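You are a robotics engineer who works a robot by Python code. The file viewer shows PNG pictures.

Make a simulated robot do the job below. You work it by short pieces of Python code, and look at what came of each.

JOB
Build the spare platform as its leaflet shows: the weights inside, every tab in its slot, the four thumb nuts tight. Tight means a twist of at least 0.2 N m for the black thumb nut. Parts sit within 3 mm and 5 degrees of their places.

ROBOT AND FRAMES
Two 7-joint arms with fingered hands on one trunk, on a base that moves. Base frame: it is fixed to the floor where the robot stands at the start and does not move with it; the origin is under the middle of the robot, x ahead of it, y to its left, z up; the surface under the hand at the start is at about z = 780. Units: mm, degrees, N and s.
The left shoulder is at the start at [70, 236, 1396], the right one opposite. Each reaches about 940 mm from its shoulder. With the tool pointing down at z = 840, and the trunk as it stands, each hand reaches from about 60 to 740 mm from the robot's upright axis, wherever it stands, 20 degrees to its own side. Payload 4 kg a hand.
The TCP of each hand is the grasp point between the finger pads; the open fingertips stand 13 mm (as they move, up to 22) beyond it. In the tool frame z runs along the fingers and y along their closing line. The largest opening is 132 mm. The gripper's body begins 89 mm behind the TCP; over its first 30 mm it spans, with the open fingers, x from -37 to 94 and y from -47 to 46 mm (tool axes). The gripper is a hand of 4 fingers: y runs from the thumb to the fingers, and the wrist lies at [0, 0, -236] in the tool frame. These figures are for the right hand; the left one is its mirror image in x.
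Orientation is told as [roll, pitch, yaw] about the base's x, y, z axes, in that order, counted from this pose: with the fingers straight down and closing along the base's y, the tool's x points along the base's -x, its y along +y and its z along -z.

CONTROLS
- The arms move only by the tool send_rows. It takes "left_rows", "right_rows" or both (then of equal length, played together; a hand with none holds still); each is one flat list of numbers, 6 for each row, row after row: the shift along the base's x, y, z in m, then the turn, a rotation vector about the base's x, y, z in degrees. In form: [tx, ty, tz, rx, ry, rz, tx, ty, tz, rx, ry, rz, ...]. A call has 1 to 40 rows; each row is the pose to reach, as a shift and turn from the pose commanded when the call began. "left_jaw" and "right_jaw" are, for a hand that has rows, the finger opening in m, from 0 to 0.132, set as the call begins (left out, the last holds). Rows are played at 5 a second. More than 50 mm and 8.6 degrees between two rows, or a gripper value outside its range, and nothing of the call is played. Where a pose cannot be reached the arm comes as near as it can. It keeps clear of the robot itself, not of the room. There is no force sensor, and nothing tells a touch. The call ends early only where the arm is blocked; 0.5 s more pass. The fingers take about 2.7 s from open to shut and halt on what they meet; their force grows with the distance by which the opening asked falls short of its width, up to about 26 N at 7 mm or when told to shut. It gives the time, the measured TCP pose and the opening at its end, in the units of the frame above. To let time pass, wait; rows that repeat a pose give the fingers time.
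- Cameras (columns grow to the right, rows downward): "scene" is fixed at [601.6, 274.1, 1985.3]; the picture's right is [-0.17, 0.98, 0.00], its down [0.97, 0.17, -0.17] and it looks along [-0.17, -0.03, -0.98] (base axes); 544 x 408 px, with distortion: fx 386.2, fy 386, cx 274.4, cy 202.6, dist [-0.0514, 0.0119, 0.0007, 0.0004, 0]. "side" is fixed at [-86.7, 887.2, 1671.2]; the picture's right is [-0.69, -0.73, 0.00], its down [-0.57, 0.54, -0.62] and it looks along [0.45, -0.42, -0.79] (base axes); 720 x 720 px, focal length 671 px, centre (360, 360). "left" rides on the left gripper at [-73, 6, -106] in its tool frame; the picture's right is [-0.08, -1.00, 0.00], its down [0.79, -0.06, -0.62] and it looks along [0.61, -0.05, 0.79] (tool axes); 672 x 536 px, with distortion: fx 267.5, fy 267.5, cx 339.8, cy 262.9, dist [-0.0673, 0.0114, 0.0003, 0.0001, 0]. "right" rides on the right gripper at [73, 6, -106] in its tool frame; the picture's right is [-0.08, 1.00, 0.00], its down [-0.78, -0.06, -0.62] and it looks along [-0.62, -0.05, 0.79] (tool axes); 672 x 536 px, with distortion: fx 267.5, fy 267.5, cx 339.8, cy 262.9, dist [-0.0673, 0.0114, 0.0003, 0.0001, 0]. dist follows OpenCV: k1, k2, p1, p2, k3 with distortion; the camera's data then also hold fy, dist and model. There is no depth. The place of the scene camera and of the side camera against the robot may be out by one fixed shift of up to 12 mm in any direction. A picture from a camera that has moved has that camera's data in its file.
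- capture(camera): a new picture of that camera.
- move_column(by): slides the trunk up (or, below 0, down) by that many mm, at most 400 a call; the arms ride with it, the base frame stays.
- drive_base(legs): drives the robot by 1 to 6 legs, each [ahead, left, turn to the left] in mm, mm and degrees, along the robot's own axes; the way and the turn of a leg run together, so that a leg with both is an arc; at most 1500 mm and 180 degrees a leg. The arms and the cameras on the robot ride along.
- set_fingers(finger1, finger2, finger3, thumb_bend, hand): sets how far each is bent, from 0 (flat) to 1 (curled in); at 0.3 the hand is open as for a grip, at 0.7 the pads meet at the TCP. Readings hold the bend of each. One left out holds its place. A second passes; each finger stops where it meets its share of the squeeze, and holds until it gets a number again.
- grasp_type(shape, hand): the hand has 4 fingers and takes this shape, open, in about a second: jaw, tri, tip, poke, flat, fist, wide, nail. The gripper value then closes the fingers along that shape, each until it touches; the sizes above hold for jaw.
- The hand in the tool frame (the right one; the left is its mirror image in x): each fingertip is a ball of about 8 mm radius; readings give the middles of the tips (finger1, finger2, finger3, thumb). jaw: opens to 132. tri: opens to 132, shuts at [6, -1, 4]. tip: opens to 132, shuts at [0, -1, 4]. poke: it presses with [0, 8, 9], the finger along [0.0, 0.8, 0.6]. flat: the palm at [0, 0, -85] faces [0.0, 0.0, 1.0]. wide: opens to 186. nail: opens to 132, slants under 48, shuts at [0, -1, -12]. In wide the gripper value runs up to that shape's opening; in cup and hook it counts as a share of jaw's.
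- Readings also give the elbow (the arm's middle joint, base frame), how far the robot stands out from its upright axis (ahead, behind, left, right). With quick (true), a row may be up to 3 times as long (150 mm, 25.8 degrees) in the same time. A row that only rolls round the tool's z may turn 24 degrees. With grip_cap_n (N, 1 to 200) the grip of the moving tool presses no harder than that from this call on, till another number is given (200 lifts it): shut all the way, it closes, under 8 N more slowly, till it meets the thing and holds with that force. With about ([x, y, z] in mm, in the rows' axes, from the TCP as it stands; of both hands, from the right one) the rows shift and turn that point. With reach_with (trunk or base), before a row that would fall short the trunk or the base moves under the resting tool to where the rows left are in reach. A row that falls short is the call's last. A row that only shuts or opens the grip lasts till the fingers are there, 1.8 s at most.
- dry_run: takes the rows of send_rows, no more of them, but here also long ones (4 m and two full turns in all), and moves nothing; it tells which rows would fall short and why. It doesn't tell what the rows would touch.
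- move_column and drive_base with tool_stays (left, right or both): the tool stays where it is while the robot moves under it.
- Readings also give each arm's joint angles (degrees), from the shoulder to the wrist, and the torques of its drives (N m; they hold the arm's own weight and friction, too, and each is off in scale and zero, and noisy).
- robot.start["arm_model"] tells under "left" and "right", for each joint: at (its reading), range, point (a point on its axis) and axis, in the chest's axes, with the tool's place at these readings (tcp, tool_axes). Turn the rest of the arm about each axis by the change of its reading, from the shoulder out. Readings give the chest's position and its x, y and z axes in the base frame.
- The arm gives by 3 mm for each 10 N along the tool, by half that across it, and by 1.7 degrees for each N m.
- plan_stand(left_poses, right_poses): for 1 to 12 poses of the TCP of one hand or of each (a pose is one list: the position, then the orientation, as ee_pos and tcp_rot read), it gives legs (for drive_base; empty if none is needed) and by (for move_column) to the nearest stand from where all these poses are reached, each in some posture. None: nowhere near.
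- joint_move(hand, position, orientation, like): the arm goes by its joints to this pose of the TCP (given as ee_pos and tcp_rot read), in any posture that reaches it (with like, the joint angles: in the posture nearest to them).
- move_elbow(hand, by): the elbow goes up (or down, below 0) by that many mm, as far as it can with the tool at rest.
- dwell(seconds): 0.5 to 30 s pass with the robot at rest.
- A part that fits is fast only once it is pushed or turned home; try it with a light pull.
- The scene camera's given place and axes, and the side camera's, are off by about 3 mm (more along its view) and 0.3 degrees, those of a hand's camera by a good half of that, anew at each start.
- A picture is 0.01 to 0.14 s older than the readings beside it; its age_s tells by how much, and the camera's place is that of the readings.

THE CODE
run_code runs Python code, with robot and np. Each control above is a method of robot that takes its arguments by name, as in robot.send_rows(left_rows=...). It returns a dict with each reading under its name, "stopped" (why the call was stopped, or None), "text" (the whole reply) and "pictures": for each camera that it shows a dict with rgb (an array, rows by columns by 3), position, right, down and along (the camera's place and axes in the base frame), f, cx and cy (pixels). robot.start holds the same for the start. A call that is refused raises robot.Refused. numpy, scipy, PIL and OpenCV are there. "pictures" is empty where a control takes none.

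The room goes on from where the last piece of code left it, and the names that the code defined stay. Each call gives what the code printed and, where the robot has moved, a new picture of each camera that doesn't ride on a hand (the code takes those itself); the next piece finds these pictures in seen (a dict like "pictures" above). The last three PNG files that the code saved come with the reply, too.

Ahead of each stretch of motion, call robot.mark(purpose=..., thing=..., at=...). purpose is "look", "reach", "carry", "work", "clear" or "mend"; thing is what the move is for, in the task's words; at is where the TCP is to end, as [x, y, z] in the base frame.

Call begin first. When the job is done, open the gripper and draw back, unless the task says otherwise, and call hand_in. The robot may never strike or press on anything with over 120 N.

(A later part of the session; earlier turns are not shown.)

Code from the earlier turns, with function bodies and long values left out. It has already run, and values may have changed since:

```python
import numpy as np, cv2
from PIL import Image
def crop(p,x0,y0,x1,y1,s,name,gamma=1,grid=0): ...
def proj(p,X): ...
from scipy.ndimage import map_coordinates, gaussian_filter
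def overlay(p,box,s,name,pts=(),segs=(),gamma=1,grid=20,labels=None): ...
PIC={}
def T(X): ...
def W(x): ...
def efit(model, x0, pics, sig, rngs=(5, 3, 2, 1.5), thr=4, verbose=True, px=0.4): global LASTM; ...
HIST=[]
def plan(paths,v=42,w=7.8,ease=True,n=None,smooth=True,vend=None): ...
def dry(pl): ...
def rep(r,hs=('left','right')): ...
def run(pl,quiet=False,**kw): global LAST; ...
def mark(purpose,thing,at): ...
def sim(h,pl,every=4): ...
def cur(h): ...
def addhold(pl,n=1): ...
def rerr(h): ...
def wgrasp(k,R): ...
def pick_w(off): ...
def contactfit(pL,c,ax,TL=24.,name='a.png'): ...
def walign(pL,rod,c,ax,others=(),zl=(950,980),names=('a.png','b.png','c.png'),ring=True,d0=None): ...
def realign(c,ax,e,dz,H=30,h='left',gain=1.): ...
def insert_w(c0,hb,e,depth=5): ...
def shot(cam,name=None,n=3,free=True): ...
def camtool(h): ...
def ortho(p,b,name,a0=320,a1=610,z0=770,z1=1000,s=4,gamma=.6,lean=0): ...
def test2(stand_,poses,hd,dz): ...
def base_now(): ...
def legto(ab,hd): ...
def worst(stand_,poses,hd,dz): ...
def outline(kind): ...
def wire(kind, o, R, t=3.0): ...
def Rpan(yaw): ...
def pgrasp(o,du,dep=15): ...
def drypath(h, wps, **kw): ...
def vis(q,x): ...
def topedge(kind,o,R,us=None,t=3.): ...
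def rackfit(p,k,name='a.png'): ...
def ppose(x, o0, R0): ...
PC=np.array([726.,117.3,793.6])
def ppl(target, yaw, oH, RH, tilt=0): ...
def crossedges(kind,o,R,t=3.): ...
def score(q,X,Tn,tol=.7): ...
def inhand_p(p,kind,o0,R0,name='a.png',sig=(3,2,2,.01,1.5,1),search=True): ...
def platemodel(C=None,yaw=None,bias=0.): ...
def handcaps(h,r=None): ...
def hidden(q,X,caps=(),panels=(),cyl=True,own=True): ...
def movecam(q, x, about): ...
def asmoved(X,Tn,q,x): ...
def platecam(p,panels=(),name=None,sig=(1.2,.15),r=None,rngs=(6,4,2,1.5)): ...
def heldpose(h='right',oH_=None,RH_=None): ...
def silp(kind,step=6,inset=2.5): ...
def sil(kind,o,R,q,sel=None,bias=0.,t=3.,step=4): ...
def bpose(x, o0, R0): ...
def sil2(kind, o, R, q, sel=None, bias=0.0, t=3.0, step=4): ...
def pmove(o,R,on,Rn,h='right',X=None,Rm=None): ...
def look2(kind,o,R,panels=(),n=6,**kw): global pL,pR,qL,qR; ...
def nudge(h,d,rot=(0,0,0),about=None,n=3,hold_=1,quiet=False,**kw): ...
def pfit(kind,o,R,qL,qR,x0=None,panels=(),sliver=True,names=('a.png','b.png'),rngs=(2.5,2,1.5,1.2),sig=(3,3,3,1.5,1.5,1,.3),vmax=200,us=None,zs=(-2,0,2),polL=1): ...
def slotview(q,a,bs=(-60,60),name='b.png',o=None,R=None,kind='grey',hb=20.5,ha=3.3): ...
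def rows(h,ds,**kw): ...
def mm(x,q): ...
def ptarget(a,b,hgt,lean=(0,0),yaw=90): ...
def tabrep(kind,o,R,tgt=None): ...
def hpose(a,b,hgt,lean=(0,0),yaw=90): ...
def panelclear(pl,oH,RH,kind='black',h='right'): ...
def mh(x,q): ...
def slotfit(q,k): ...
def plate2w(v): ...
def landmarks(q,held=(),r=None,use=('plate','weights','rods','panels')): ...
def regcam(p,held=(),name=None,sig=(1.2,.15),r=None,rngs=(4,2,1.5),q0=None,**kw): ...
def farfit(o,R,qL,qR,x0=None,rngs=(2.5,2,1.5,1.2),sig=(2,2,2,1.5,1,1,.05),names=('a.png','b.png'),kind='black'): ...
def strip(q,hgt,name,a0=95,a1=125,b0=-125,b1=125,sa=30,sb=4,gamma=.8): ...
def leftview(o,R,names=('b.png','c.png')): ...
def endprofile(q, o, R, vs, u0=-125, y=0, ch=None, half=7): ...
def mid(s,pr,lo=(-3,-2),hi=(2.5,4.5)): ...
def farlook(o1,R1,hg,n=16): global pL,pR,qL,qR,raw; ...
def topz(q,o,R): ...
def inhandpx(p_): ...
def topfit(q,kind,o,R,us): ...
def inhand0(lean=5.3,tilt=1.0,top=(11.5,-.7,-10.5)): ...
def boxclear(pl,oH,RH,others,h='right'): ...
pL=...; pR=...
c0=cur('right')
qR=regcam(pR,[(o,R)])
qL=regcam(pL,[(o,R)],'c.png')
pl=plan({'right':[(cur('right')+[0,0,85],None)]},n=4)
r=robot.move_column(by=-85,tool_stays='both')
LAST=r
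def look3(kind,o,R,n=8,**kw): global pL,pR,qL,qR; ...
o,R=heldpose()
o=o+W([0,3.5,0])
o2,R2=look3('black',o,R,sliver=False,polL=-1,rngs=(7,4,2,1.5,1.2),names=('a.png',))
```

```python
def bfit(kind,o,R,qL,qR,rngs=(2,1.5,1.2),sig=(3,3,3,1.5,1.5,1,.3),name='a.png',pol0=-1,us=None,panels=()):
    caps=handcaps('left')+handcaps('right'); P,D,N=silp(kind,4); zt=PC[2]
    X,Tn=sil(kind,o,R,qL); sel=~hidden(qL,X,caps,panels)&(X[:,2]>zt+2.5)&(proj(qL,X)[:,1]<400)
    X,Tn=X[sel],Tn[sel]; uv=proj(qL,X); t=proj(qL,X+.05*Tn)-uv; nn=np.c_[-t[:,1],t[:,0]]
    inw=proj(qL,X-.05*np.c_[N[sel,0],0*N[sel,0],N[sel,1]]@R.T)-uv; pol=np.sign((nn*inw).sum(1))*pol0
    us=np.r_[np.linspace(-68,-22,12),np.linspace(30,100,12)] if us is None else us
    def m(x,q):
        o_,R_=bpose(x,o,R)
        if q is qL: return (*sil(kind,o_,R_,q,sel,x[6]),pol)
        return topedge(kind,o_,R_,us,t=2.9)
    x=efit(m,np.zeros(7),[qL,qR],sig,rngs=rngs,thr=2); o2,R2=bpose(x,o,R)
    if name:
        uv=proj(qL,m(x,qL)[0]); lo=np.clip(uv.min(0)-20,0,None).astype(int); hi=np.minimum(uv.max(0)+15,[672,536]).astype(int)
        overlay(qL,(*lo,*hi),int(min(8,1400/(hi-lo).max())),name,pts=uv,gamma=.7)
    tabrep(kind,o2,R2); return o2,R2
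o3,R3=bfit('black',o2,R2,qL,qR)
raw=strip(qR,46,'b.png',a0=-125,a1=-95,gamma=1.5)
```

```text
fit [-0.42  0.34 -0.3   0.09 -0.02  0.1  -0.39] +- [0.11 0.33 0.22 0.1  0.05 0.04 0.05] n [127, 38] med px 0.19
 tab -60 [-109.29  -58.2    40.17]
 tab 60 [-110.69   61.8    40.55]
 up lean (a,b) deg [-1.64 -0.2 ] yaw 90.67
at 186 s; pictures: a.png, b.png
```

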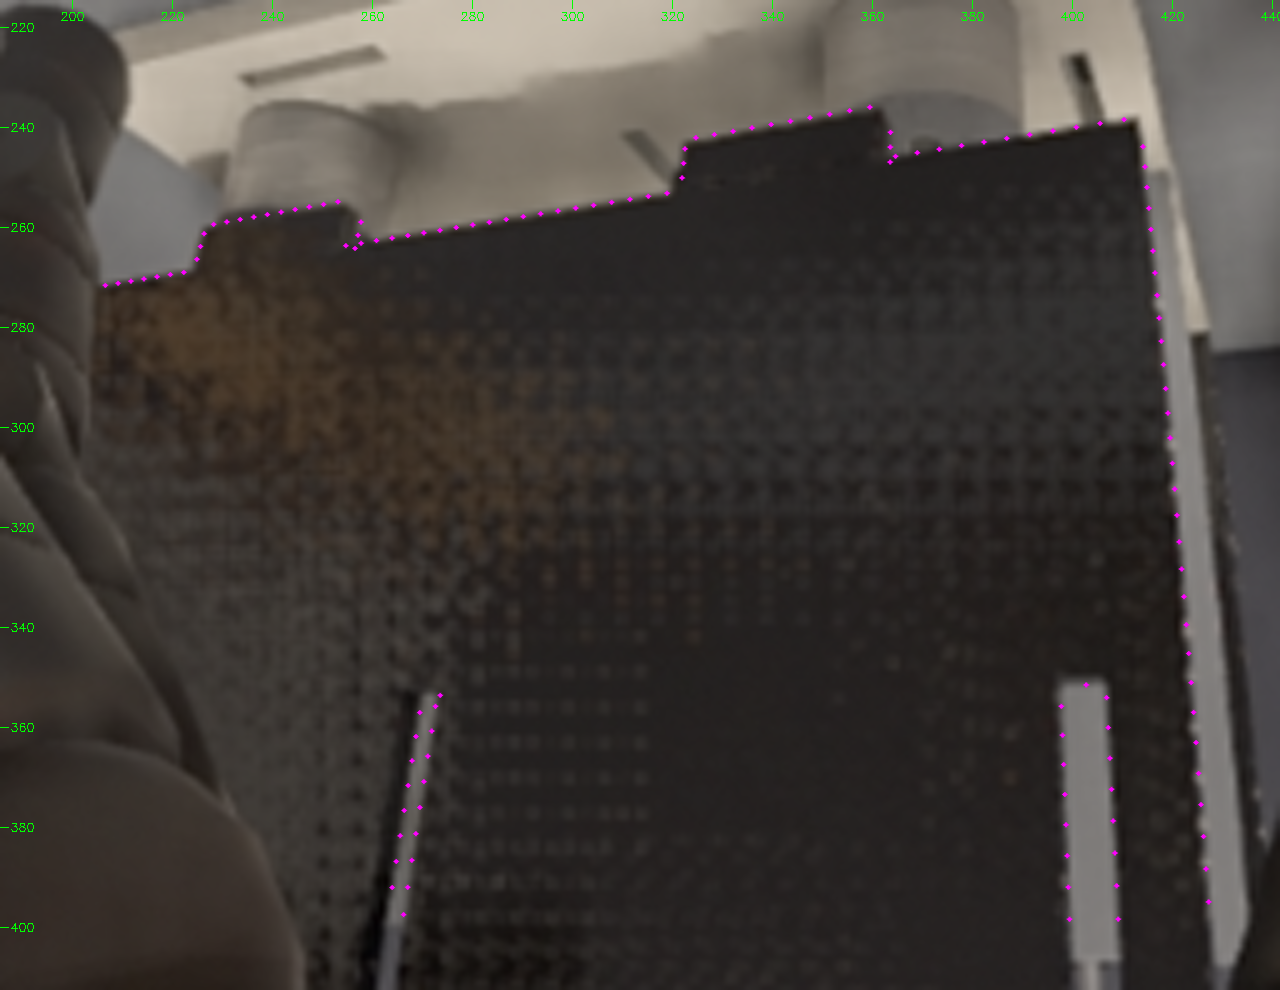

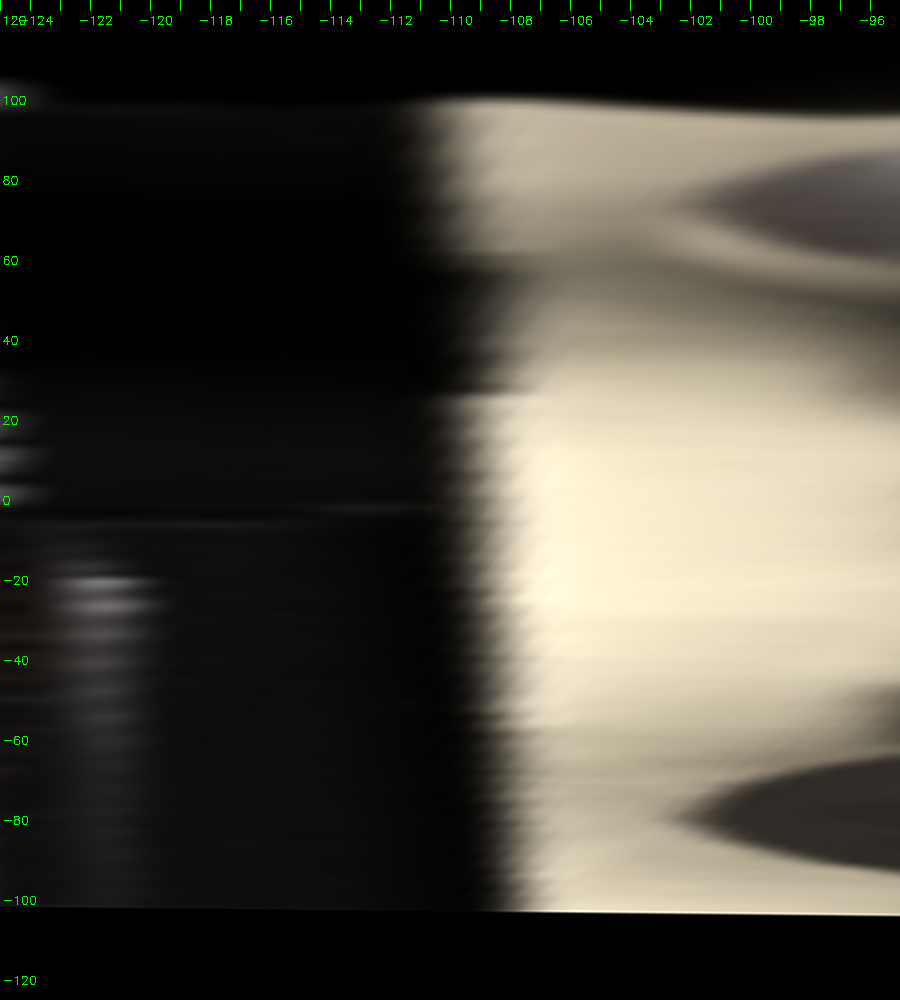

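```python
on,Rn=ptarget(-110,0,3,(-1.6,0),90)
om,Rm_=ptarget(-110,0,25,(-1.6,0),90)
tg=pmove(o3,R3,on,Rn); tm=pmove(o3,R3,om,Rm_); print(tg[0],cur('right'))
r=run(addhold(plan({'right':[tm,tg]},n=8),1))
def look4(kind,o,R,n=8,**kw):
    global pL,pR,qL,qR
    pL=shot('left',None,n); pR=shot('right',None,6)
    qL=regcam(pL,[(o,R)]); qR=regcam(pR,[(o,R)])
    o2,R2=bfit(kind,o,R,qL,qR,**kw); inhandpx(pR); return o2,R2
o4,R4=look4('black',on,Rn,rngs=(4,2,1.5,1.2)); raw=strip(qR,3,'b.png',a0=-125,a1=-95,gamma=1.2); slotview(qL,-110,name='c.png')
```

```text
[609.38 127.58 979.07] [ 609.14  128.72 1016.45]
right t 188.5 at [609.51 130.3  978.1 ] err [ 0.14  2.72 -0.97] [-0.02  0.06 -0.31] w 2.1
    q [-59.1, 141.3, 24.7, 106.9, -43.6, 15.3, -11.5] tau [19.13, 6.09, 5.5, -0.82, -0.17, 0.09, -0.07] elb [ 498.  -25. 1490.]
fit [-0.32 -0.7   0.14 -0.05 -0.02  0.09  0.25  0.    0.  ] +- [0.92 0.75 0.92 0.12 0.12 0.1  0.15 0.2  0.2 ] n [21] med px 0.1
fit [ 0.27 -1.08 -0.66  0.11  0.18  0.01  0.38 -0.14 -0.03] +- [0.39 0.45 0.49 0.09 0.08 0.07 0.09 0.13 0.09] n [94] med px 0.11
fit [-0.38  0.05 -1.18  0.09 -0.   -0.29 -0.39] +- [0.1  0.25 0.2  0.08 0.04 0.04 0.04] n [159, 34] med px 0.13
 tab -60 [-110.34  -60.38    1.81]
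 tab 60 [-109.73   59.62    1.83]
 up lean (a,b) deg [-1.51 -0.  ] yaw 89.71
R_104 [609.7 130.5 978.4] top right [325.38, 333.87, 336.83] top left [302.54, 314.0, 320.56, 345.82] sliver [314.69, 319.87]
at 188 s; pictures: scene, side, a.png, b.png, c.png
```

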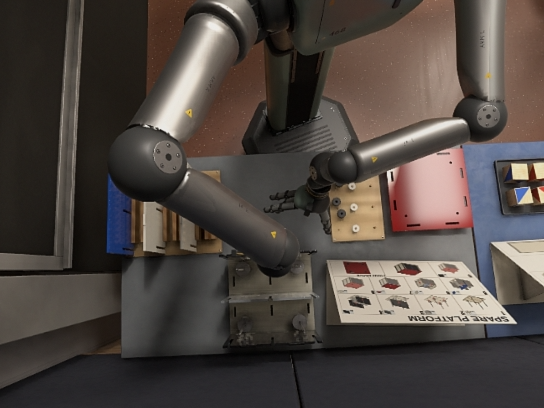

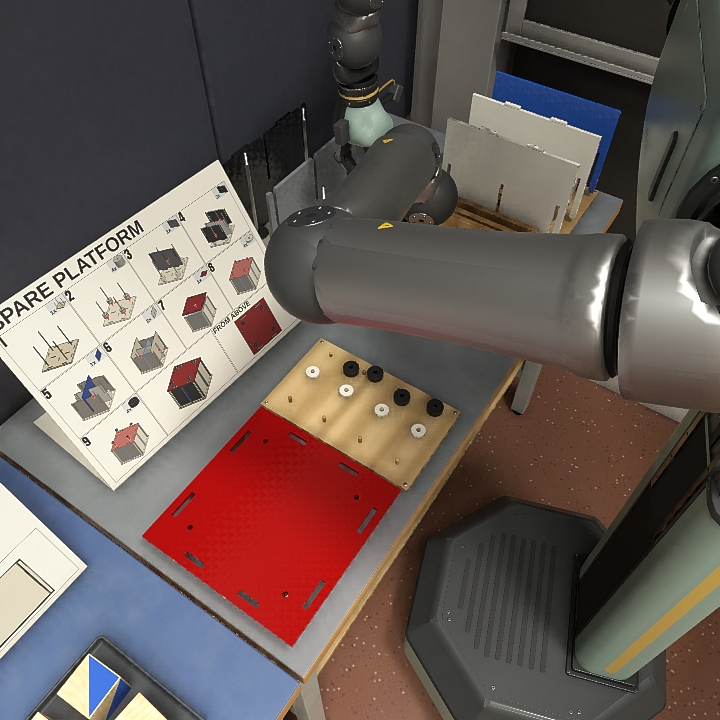

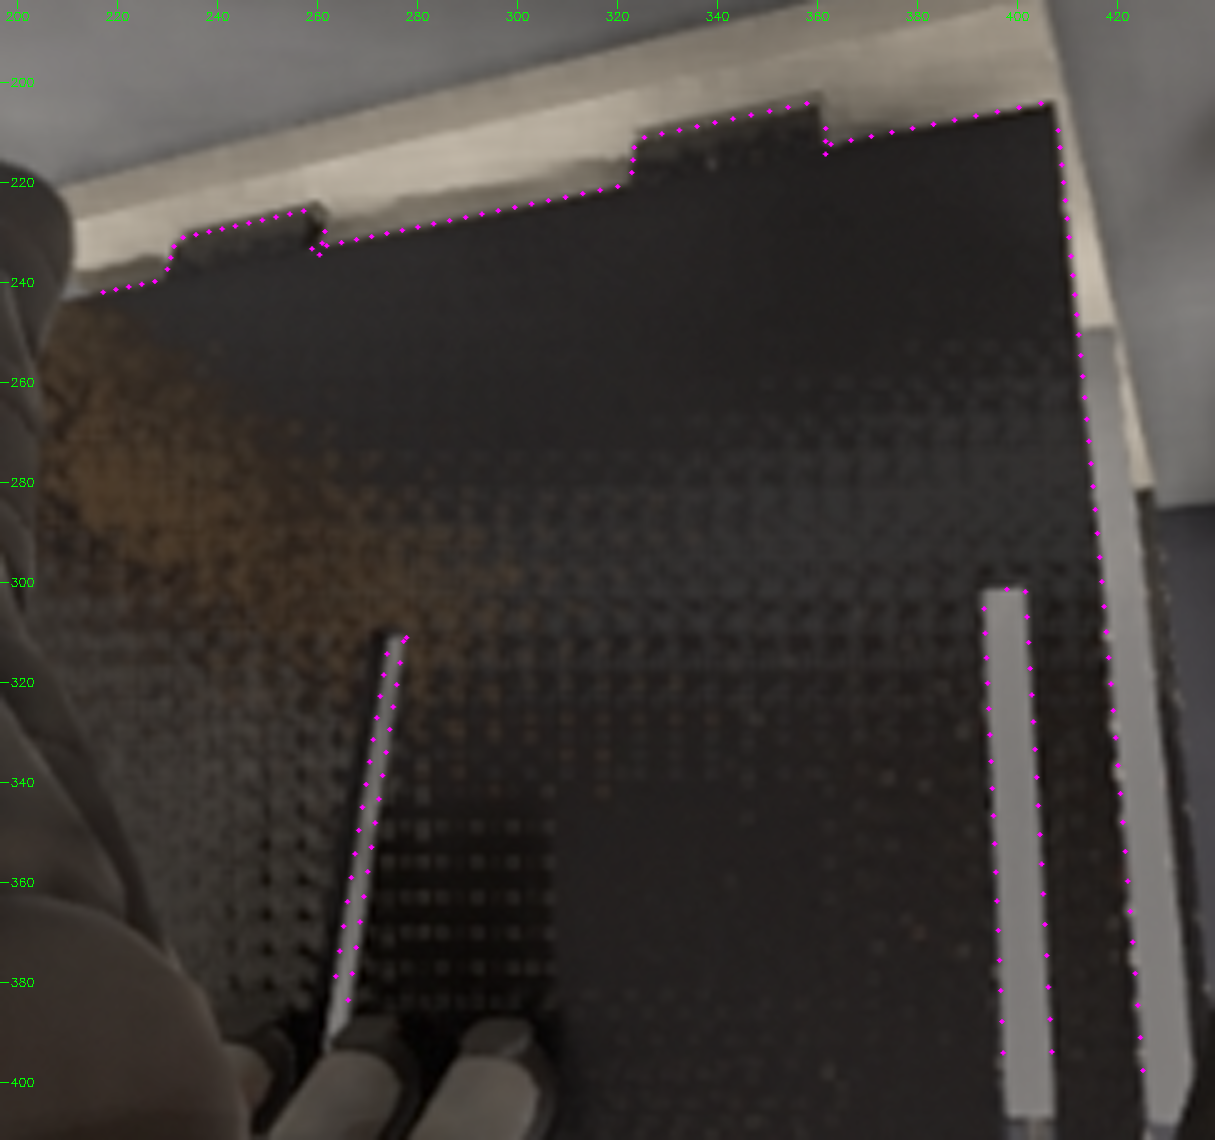

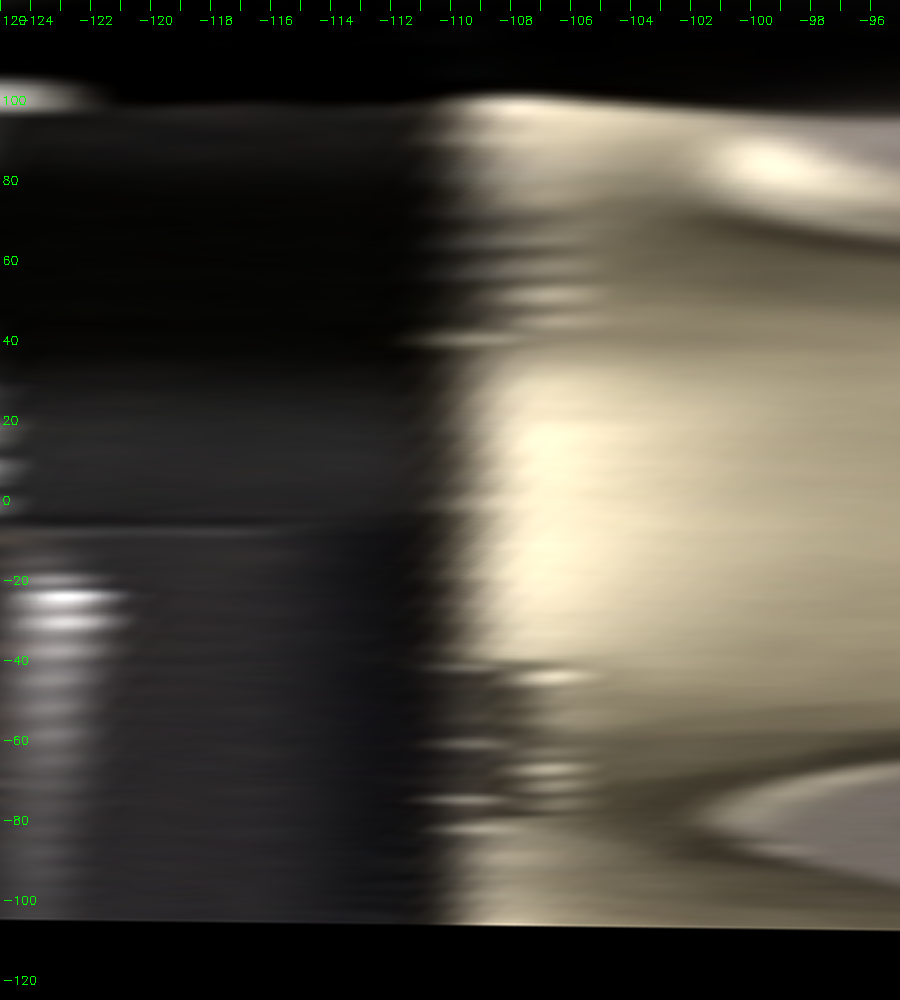

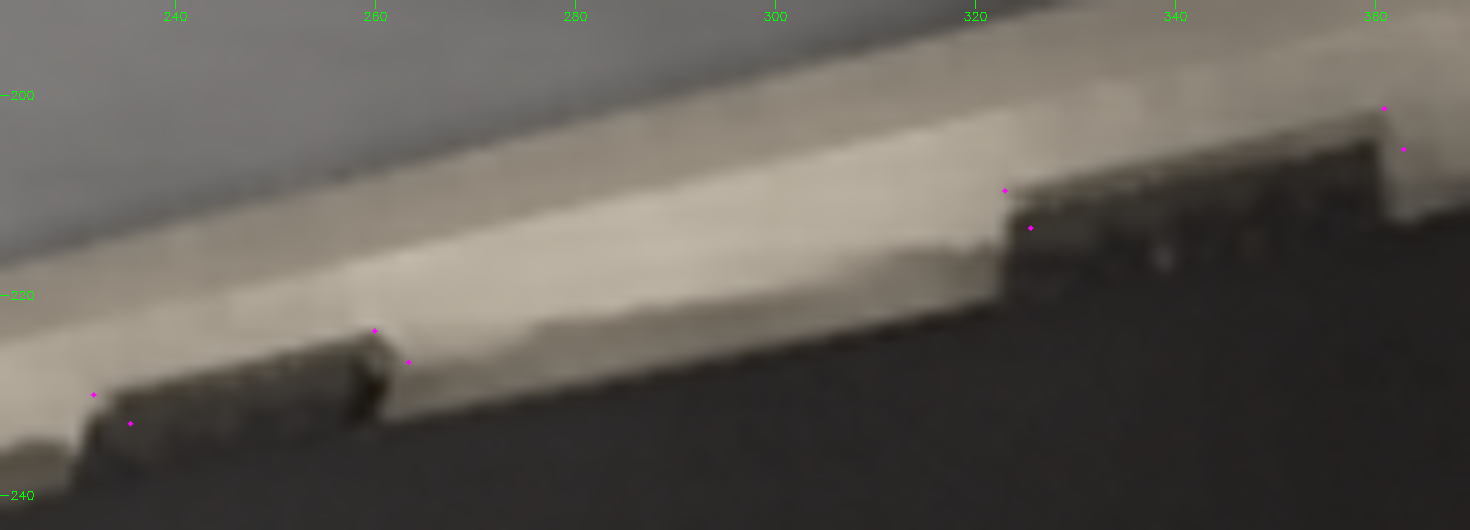

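```python
def crossrows(p_):
    g=p_['rgb'].mean(2); out=[]
    for r0,r1,sg in((120,145,None),(215,235,None),(378,398,None)):
        rows_=np.arange(r0,r1); cols=np.interp(rows_,[130,225,388],[328,336.5,354])
        pr=np.mean([map_coordinates(g,[rows_,cols+d],order=1) for d in(-1.5,0,1.5)],0); out.append(np.round(pr).astype(int).tolist())
    return out
a=np.hstack([crop(PIC[k],300,100,380,400,4,'a.png',.5,20) for k in('R_94','R_90','R_104')]); Image.fromarray(a).save('a.png')
for k in('R_94','R_90','R_104'): print(k,crossrows(PIC[k]))
print(T(qR['position'])-PC,T(qL['position'])-PC)
```

```text
R_94 [[34, 35, 37, 38, 38, 37, 36, 36, 37, 38, 38, 37, 33, 29, 25, 21, 19, 21, 23, 24, 24, 24, 25, 26, 27], [31, 31, 31, 31, 31, 31, 30, 30, 29, 30, 30, 28, 21, 15, 12, 12, 12, 12, 12, 13], [28, 28, 35, 38, 41, 43, 46, 47, 46, 46, 45, 46, 50, 61, 69, 71, 71, 71, 71, 70]]
R_90 [[36, 36, 35, 36, 36, 35, 35, 35, 36, 37, 37, 37, 35, 32, 27, 22, 19, 20, 23, 24, 24, 24, 25, 26, 27], [31, 32, 31, 32, 31, 31, 30, 30, 30, 30, 30, 29, 22, 15, 12, 12, 12, 13, 13, 13], [26, 27, 31, 34, 35, 36, 39, 43, 46, 47, 47, 51, 59, 66, 69, 69, 69, 69, 69, 69]]
R_104 [[34, 33, 32, 31, 30, 30, 32, 36, 36, 29, 22, 20, 22, 24, 25, 25, 25, 26, 26, 26, 26, 27, 27, 27, 28], [17, 16, 16, 17, 18, 20, 22, 21, 13, 4, 0, 0, 0, 0, 1, 1, 1, 1, 1, 1], [7, 9, 11, 17, 30, 40, 44, 45, 44, 54, 91, 132, 153, 157, 156, 157, 157, 158, 158, 158]]
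[-114.02  -56.66  290.62] [-311.17  141.49  173.81]
at 188 s; pictures: a.png
```

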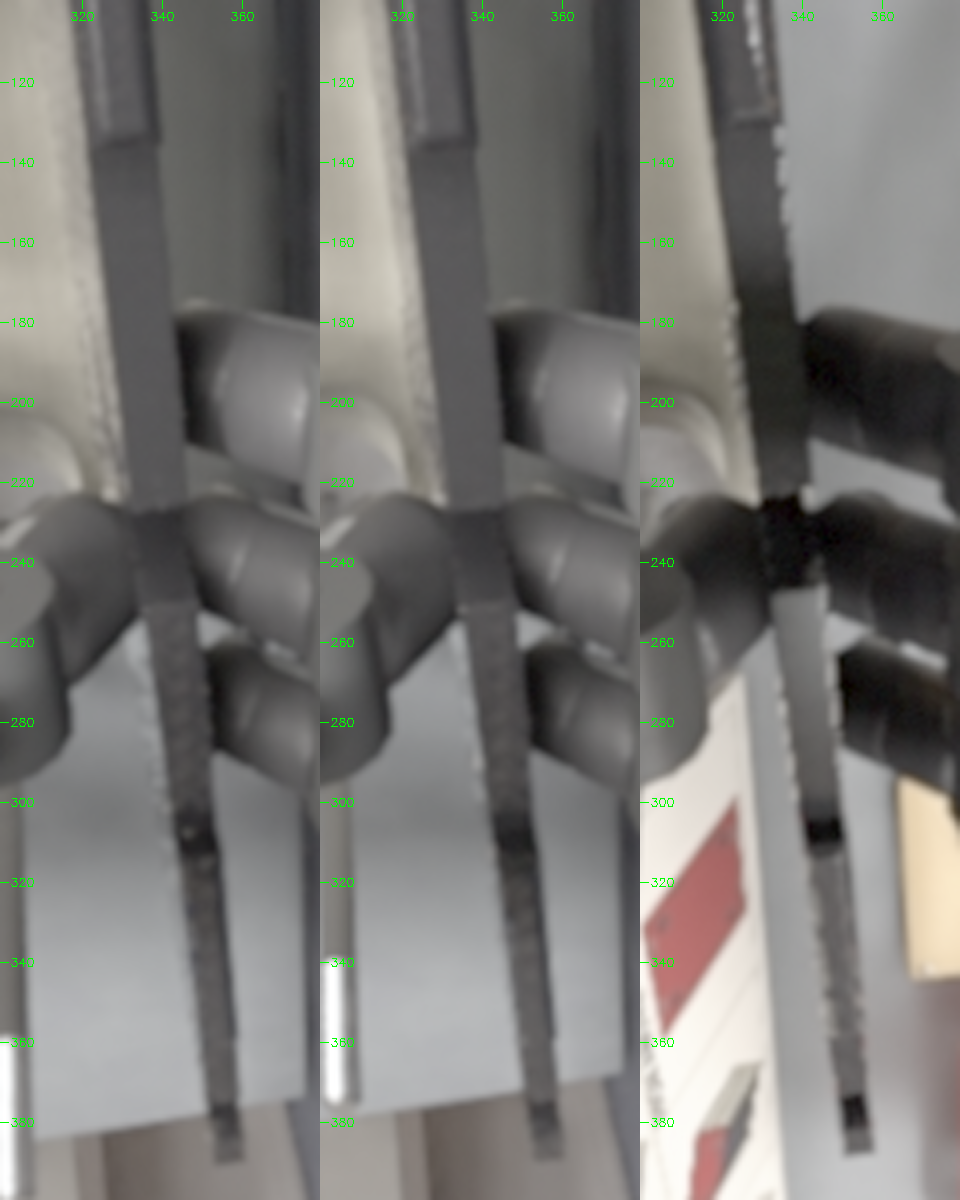

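```python
def slotsegs(q,a,bs=(-60,60),ha=3.3,hb=20.5):
    return [proj(q,plate2w([[a-ha,b-hb,0],[a-ha,b+hb,0],[a+ha,b+hb,0],[a+ha,b-hb,0],[a-ha,b-hb,0]])) for b in bs]
pR2=shot('right',None,16); q=dict(qR); q['rgb']=pR2['rgb']
A=crop(q,290,20,345,110,12,'a.png',.7,10); B=overlay(q,(290,20,345,110),12,'a.png',segs=slotsegs(q,-110),gamma=.7,grid=10); Image.fromarray(np.hstack([A,B])).save('a.png')
A=crop(q,305,160,345,230,14,'b.png',.7,10); B=overlay(q,(305,160,345,230),14,'b.png',segs=slotsegs(q,-110),gamma=.7,grid=10); Image.fromarray(np.hstack([A,B])).save('b.png')
raw=strip(q,0,'c.png',a0=-120,a1=-98,gamma=.8)
a=np.arange(-120,-98,1/30); b=np.arange(125,-125,-.25); g=raw.mean(2)
print(np.arange(-113,-103.9,.5))
for b0,b1 in[(76,90),(44,70),(10,34),(-34,-10),(-58,-46),(-78,-58),(-100,-86)]:
    pr=np.median(g[(b>b0)&(b<b1)],0); print((b0,b1),np.round(np.interp(np.arange(-113,-103.9,.5),a,pr)).astype(int))
```

```text
[-113.  -112.5 -112.  -111.5 -111.  -110.5 -110.  -109.5 -109.  -108.5 -108.  -107.5 -107.  -106.5 -106.  -105.5 -105.  -104.5 -104. ]
(76, 90) [11 11 10 11 16 24 34 48 59 72 79 85 87 86 85 82 79 77 75]
(44, 70) [ 6  5  5  6  9 15 21 29 37 46 55 61 66 68 69 67 64 60 59]
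(10, 34) [ 22  21  21  20  23  30  41  58  75  92 103 112 113 113 113 111 109 107 105]
(-34, -10) [ 16  15  14  14  17  25  40  59  79  96 109 117 118 118 115 112 109 107 103]
(-58, -46) [16 15 14 14 16 21 27 33 36 38 41 50 62 71 74 74 72 70 69]
(-78, -58) [16 15 14 14 17 22 28 33 35 39 44 48 56 62 61 56 53 51 50]
(-100, -86) [17 17 16 16 18 25 37 52 65 74 78 77 74 70 67 64 61 58 55]
at 188 s; pictures: a.png, b.png, c.png
```

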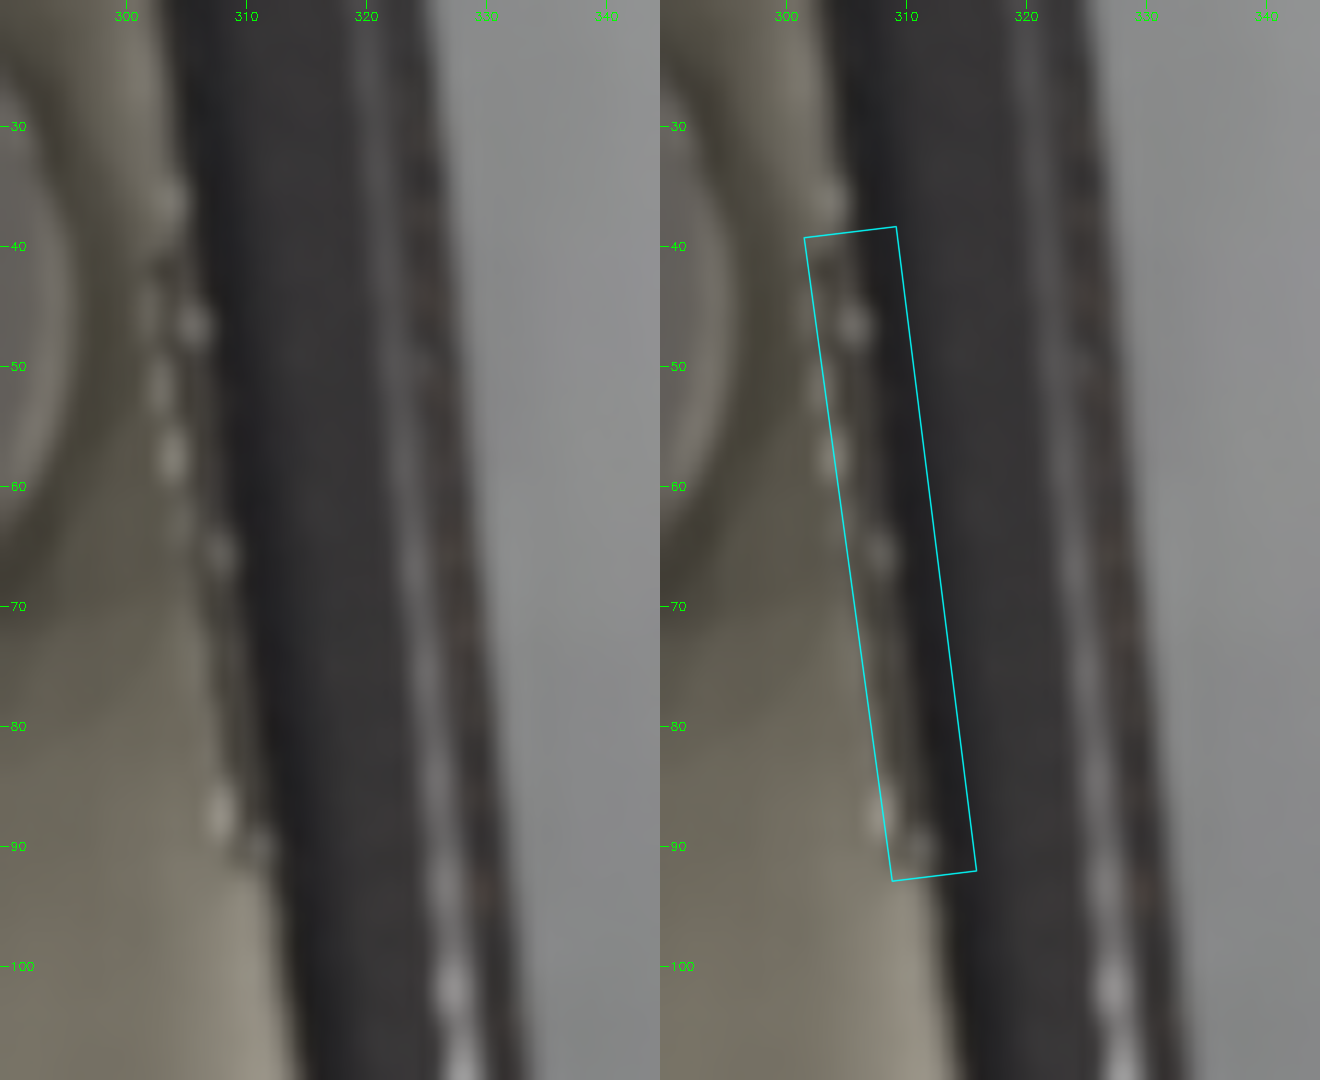

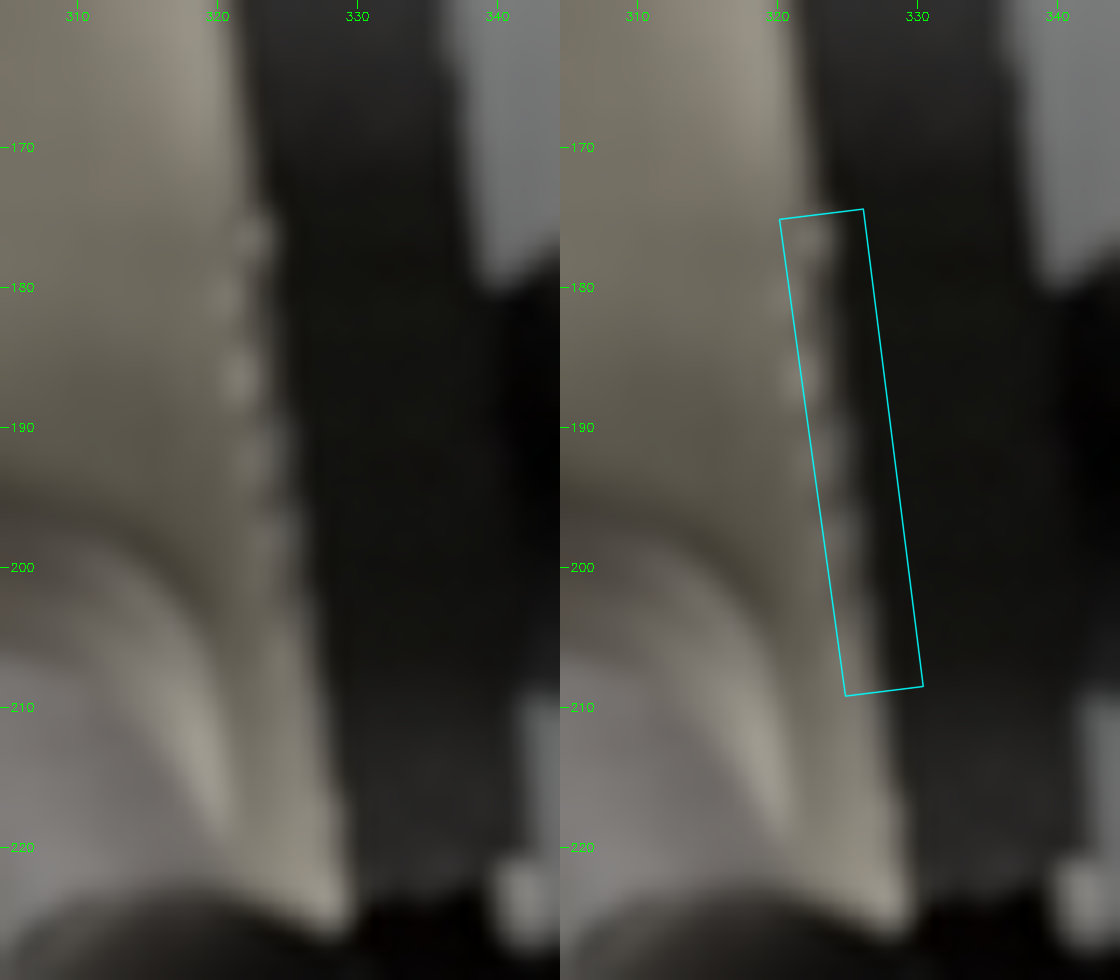

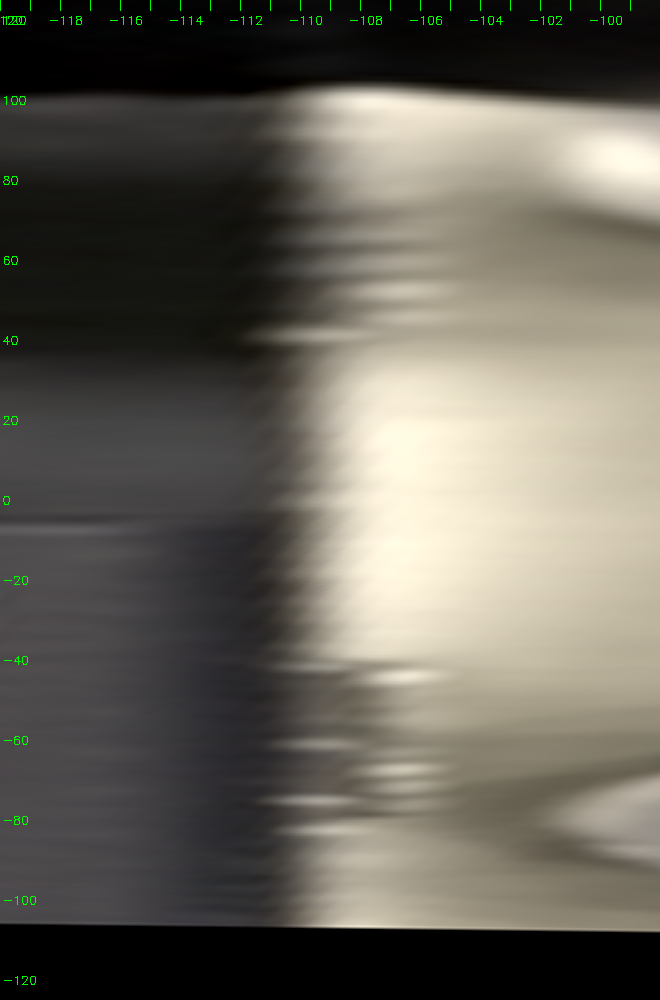

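```python
r=rows('right',[[1.2,-.5,-.3],[2.3,-.9,-.6],[2.6,-1.0,-.7],[2.6,-1.0,-.7]])
qL0=regcam(PIC['L_101'],[(o3,R3)],r=HIST[-3][0]) if 'L_101' in PIC else None
def nearlook(o,R):
    global raw,qL,qR,pL,pR
    pL=shot('left',None,8); pR=shot('right',None,12)
    qL=dict(qL0); qL['rgb']=pL['rgb']; qL=regcam(qL,[(o,R)],q0=qL,sig=(.1,.02)); qR=regcam(pR,[(o,R)])
    o2,R2=bfit('black',o,R,qL,qR,rngs=(3,2,1.5,1.2),name=None); inhandpx(pR); slotview(qL,-110,name='a.png')
    raw=strip(qR,0,'c.png',a0=-120,a1=-98,gamma=.8)
    a=np.arange(-120,-98,1/30); b=np.arange(125,-125,-.25); g=raw.mean(2); print(np.arange(-111,-101.9,.5))
    for b0,b1 in[(76,90),(44,70),(10,34),(-34,-10),(-58,-46),(-78,-58),(-100,-86)]:
        pr=np.median(g[(b>b0)&(b<b1)],0); print((b0,b1),np.round(np.interp(np.arange(-111,-101.9,.5),a,pr)).astype(int))
    return o2,R2
o5,R5=nearlook(o4+W([2.6,-1,-.7]),R4)
```

```text
right t 189.3 at [610.61 129.23 978.7 ] err [-1.37  2.65  0.33] [ 0.08  0.06 -0.31] w 2.4
    q [-59.2, 141.3, 24.6, 106.4, -43.5, 15.5, -11.8] tau [18.62, 6.9, 5.86, -1.06, -0.18, 0.16, 0.05] elb [ 500.  -25. 1494.]
fit [-0.48 -0.5   0.14 -0.12 -0.04  0.05  0.19  0.    0.  ] +- [0.57 0.55 0.62 0.09 0.13 0.08 0.08 0.2  0.2 ] n [59] med px 0.1
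fit [-0.05 -0.01 -0.06  0.01  0.02 -0.    0.26  0.    0.  ] +- [0.11 0.09 0.11 0.02 0.02 0.02 0.1  0.2  0.2 ] n [34] med px 0.09
fit [ 0.5  -1.25 -0.74  0.09  0.21 -0.04  0.35 -0.18  0.02] +- [0.41 0.42 0.47 0.08 0.09 0.07 0.09 0.12 0.08] n [89] med px 0.1
fit [ 0.92  1.77  0.93  0.54 -0.19 -0.21 -0.4 ] +- [0.1  0.25 0.21 0.08 0.04 0.04 0.04] n [156, 35] med px 0.13
 tab -60 [-109.86  -60.41    1.79]
 tab 60 [-108.81   59.58    2.21]
 up lean (a,b) deg [-0.97 -0.2 ] yaw 89.5
R_107 [611.9 129.9 978.3] top right [325.25, 333.66, 336.23] top left [302.89, 314.19, 320.57, 345.09] sliver [315.25, 320.23]
[-111.  -110.5 -110.  -109.5 -109.  -108.5 -108.  -107.5 -107.  -106.5 -106.  -105.5 -105.  -104.5 -104.  -103.5 -103.  -102.5 -102. ]
(76, 90) [12 12 12 12 11 12 13 19 28 39 51 61 69 74 76 78 78 82 88]
(44, 70) [ 6  6  5  5  5  7 11 19 28 39 49 57 63 66 66 66 64 62 61]
(10, 34) [ 23  23  22  21  21  23  29  41  57  75  92 102 108 110 110 109 107 105 103]
(-34, -10) [ 19  17  15  14  14  17  29  45  64  82  96 104 106 107 105 104 102 100  98]
(-58, -46) [18 16 14 14 15 21 34 48 62 72 76 76 74 73 72 71 71 71 71]
(-78, -58) [18 16 15 14 15 20 31 44 57 64 62 60 56 55 54 54 53 51 49]
(-100, -86) [19 17 16 15 16 20 28 40 50 58 62 62 62 60 58 56 52 49 46]
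at 189 s; pictures: scene, side, a.png, c.png
```

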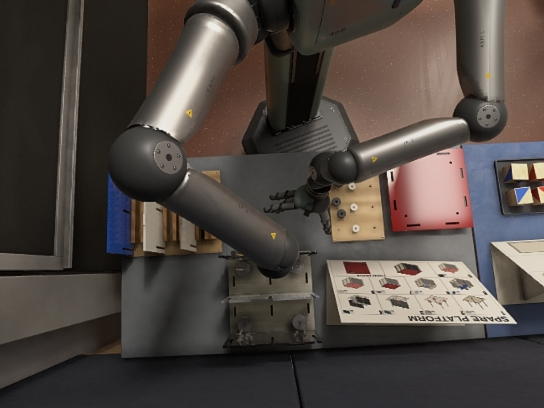

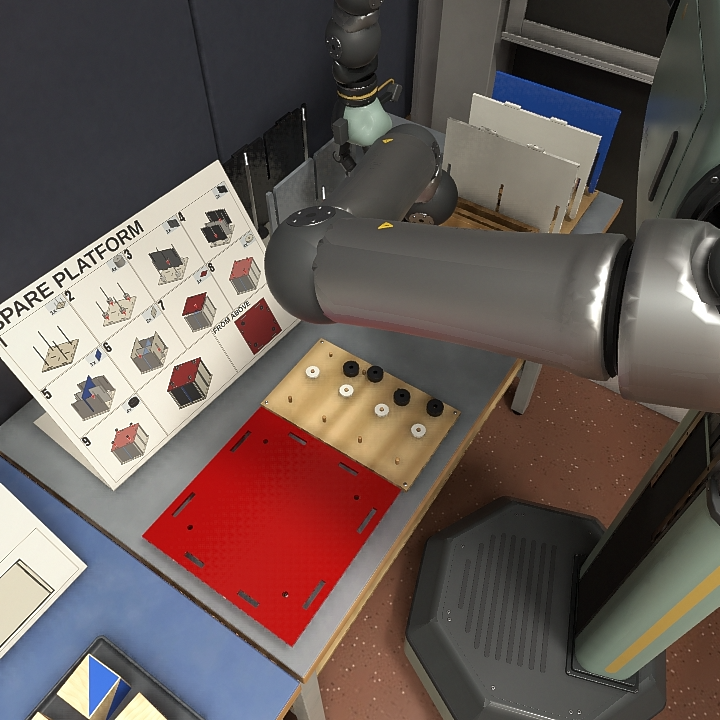

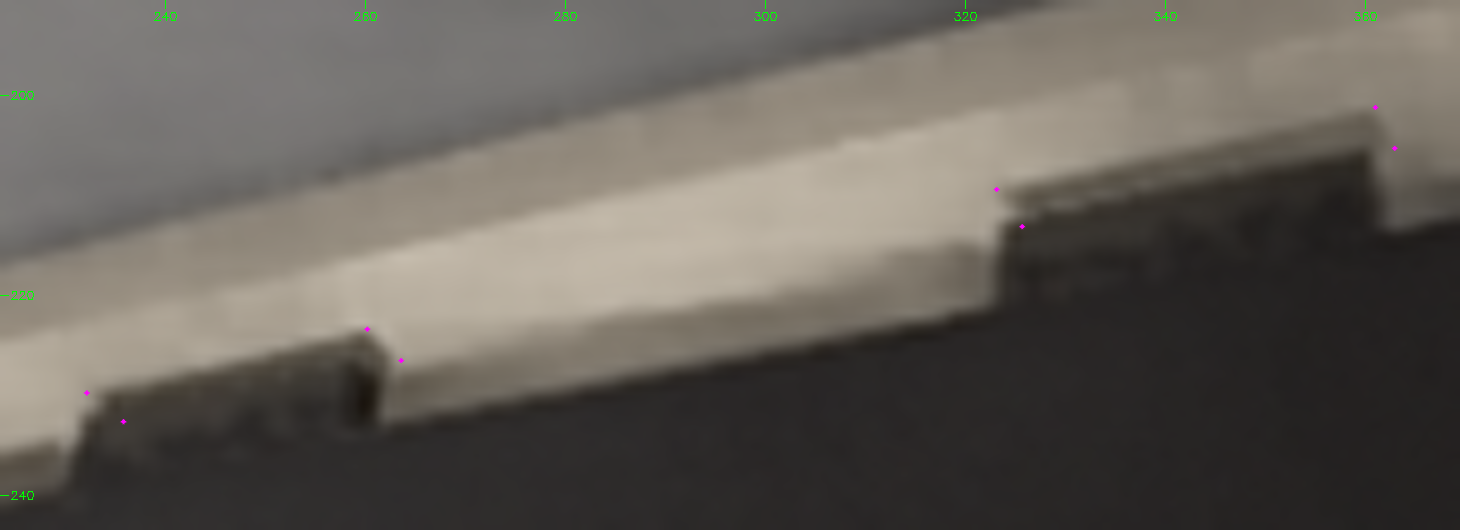

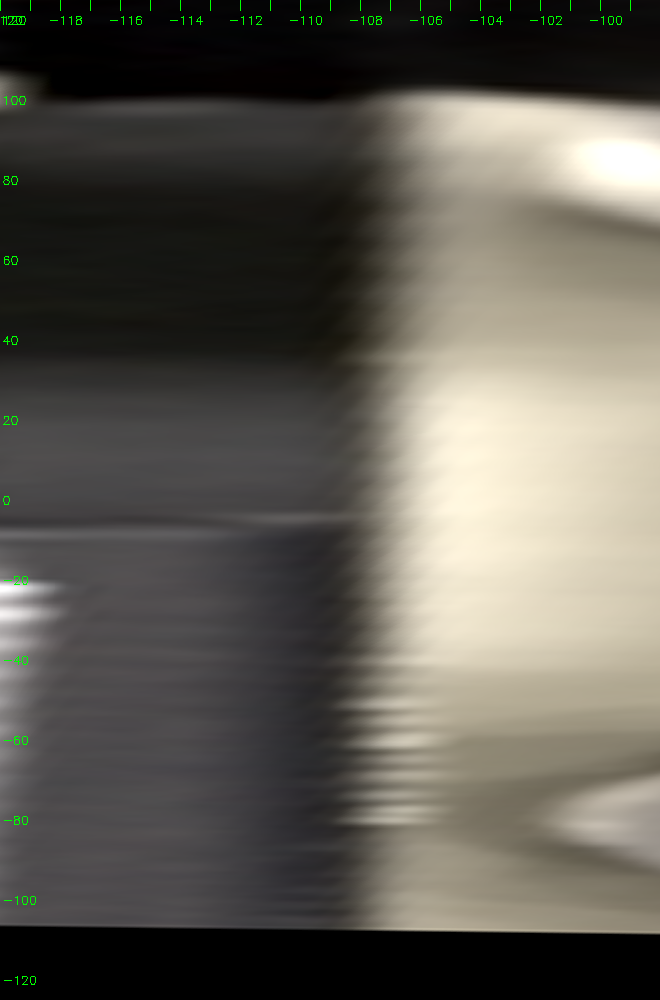

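```python
def leftonly(q,o,R,fix=None,sig=(3,3,3,1.5,1.5,1,.3)):
    caps=handcaps('left')+handcaps('right'); P,D,N=silp('black',4); X,Tn=sil('black',o,R,q); sel=~hidden(q,X,caps)&(X[:,2]>PC[2]+.5)&(proj(q,X)[:,1]<400)
    X,Tn=X[sel],Tn[sel]; uv=proj(q,X); t=proj(q,X+.05*Tn)-uv; nn=np.c_[-t[:,1],t[:,0]]
    inw=proj(q,X-.05*np.c_[N[sel,0],0*N[sel,0],N[sel,1]]@R.T)-uv; pol=-np.sign((nn*inw).sum(1))
    x=efit(lambda x,q_:(*sil('black',*bpose(x,o,R),q,sel,x[6]),pol),np.r_[np.zeros(6),-.35],[q],sig,rngs=(3,2,1.5,1.2),thr=2); o2,R2=bpose(x,o,R); tabrep('black',o2,R2); return o2,R2
print([k for k in PIC if k.startswith('L_')][-4:])
for k,a_,yw in(('L_103',-112.5,89.75),('L_106',-110,89.65)):
    q=dict(qL); q['rgb']=PIC[k]['rgb']
    print(k,'free'); leftonly(q,*ptarget(a_,0,2.5,(-1,0),yw))
    print(k,'a held'); leftonly(q,*ptarget(a_,0,2.5,(-.8,0),yw),sig=(3,.02,3,.3,1.5,.05,.3))
```

```text
['L_99', 'L_101', 'L_103', 'L_106']
L_103 free
fit [-0.35 -1.76 -0.26 -0.2  -0.01 -0.19 -0.39] +- [0.14 0.36 0.31 0.17 0.06 0.12 0.04] n [166] med px 0.14
 tab -60 [-111.16  -60.35    2.25]
 tab 60 [-110.24   59.64    2.3 ]
 up lean (a,b) deg [-1.2  -0.01] yaw 89.56
L_103 a held
fit [ 0.06 -0.    1.11  0.31 -0.17  0.   -0.43] +- [0.1  0.02 0.11 0.07 0.05 0.05 0.04] n [164] med px 0.15
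 tab -60 [-112.83  -59.91    3.43]
 tab 60 [-112.32   60.09    3.79]
 up lean (a,b) deg [-0.49 -0.17] yaw 89.75
L_106 free
fit [-0.44 -0.51 -0.32  0.2  -0.23 -0.23 -0.4 ] +- [0.15 0.36 0.31 0.17 0.06 0.12 0.04] n [166] med px 0.12
 tab -60 [-110.13  -60.39    1.94]
 tab 60 [-108.92   59.6     2.44]
 up lean (a,b) deg [-0.8  -0.23] yaw 89.42
L_106 a held
fit [-0.26 -0.    0.11  0.19 -0.29 -0.02 -0.43] +- [0.09 0.02 0.11 0.07 0.04 0.05 0.04] n [164] med px 0.13
 tab -60 [-110.43  -60.2     2.3 ]
 tab 60 [-109.65   59.8     2.92]
 up lean (a,b) deg [-0.62 -0.29] yaw 89.63
at 189 s; pictures: none, as the robot has not moved
```

```python
r=nudge('right',[.1,.1,-1.2],rot=(0,0,.33),about=plate2w([-110,0,0]),n=2)
o6,R6=nearlook(*ptarget(-110,0,1.3,(-.7,-.25),90))
q=dict(qL); leftonly(q,*ptarget(-110,0,1.3,(-.7,-.25),90),sig=(3,.02,3,.3,1.5,.05,.3));
```

```text
right t 190.0 at [612.14 130.12 976.4 ] err [ 0.11  3.46 -0.77] [ 0.08 -0.14 -0.04] w 2.4
    q [-59.3, 141.4, 24.6, 106.5, -43.3, 15.0, -12.1] tau [18.93, 6.4, 5.61, -0.37, -0.24, 0.06, 0.03] elb [ 500.  -25. 1494.]
fit [-0.04 -0.01 -0.04  0.    0.01 -0.    0.18  0.    0.  ] +- [0.11 0.1  0.11 0.02 0.02 0.02 0.13 0.2  0.2 ] n [21] med px 0.13
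fit [ 0.17 -0.57 -0.11  0.08  0.16 -0.04  0.34 -0.17  0.01] +- [0.36 0.41 0.46 0.08 0.08 0.07 0.09 0.12 0.08] n [91] med px 0.09
fit [ 0.33 -1.52 -0.37 -0.32 -0.03 -0.01 -0.4 ] +- [0.1  0.26 0.21 0.08 0.04 0.04 0.04] n [154, 37] med px 0.15
 tab -60 [-108.43  -59.66    0.66]
 tab 60 [-108.4    60.34    1.25]
 up lean (a,b) deg [-1.02 -0.28] yaw 89.99
R_109 [612.7 129.7 976.5] top right [324.93, 332.87, 336.43] top left [302.89, 314.09, 320.41, 344.57] sliver [314.97, 320.01]
[-111.  -110.5 -110.  -109.5 -109.  -108.5 -108.  -107.5 -107.  -106.5 -106.  -105.5 -105.  -104.5 -104.  -103.5 -103.  -102.5 -102. ]
(76, 90) [14 14 14 14 14 14 13 13 13 19 26 37 48 57 66 71 75 82 88]
(44, 70) [ 6  6  6  6  6  5  5  5  8 13 21 30 41 50 57 61 63 62 61]
(10, 34) [ 22  22  22  22  22  21  21  19  20  24  33  48  65  81  91 100 102 102 101]
(-34, -10) [26 24 22 21 19 17 15 14 14 17 26 41 59 76 88 95 98 98 97]
(-58, -46) [26 25 23 21 19 17 15 14 13 14 18 28 42 54 64 69 71 71 70]
(-78, -58) [26 25 23 21 20 18 16 15 14 14 16 22 29 39 47 52 53 53 51]
(-100, -86) [26 25 24 22 20 19 17 16 16 16 18 24 33 43 51 55 56 54 51]
fit [ 0.65 -0.    0.87  0.39 -0.18  0.01 -0.42] +- [0.09 0.02 0.11 0.07 0.04 0.05 0.04] n [163] med px 0.12
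 tab -60 [-110.07  -59.32    1.73]
 tab 60 [-110.1    60.68    2.62]
 up lean (a,b) deg [-0.31 -0.43] yaw 90.01
at 190 s; pictures: scene, side, a.png, c.png
```

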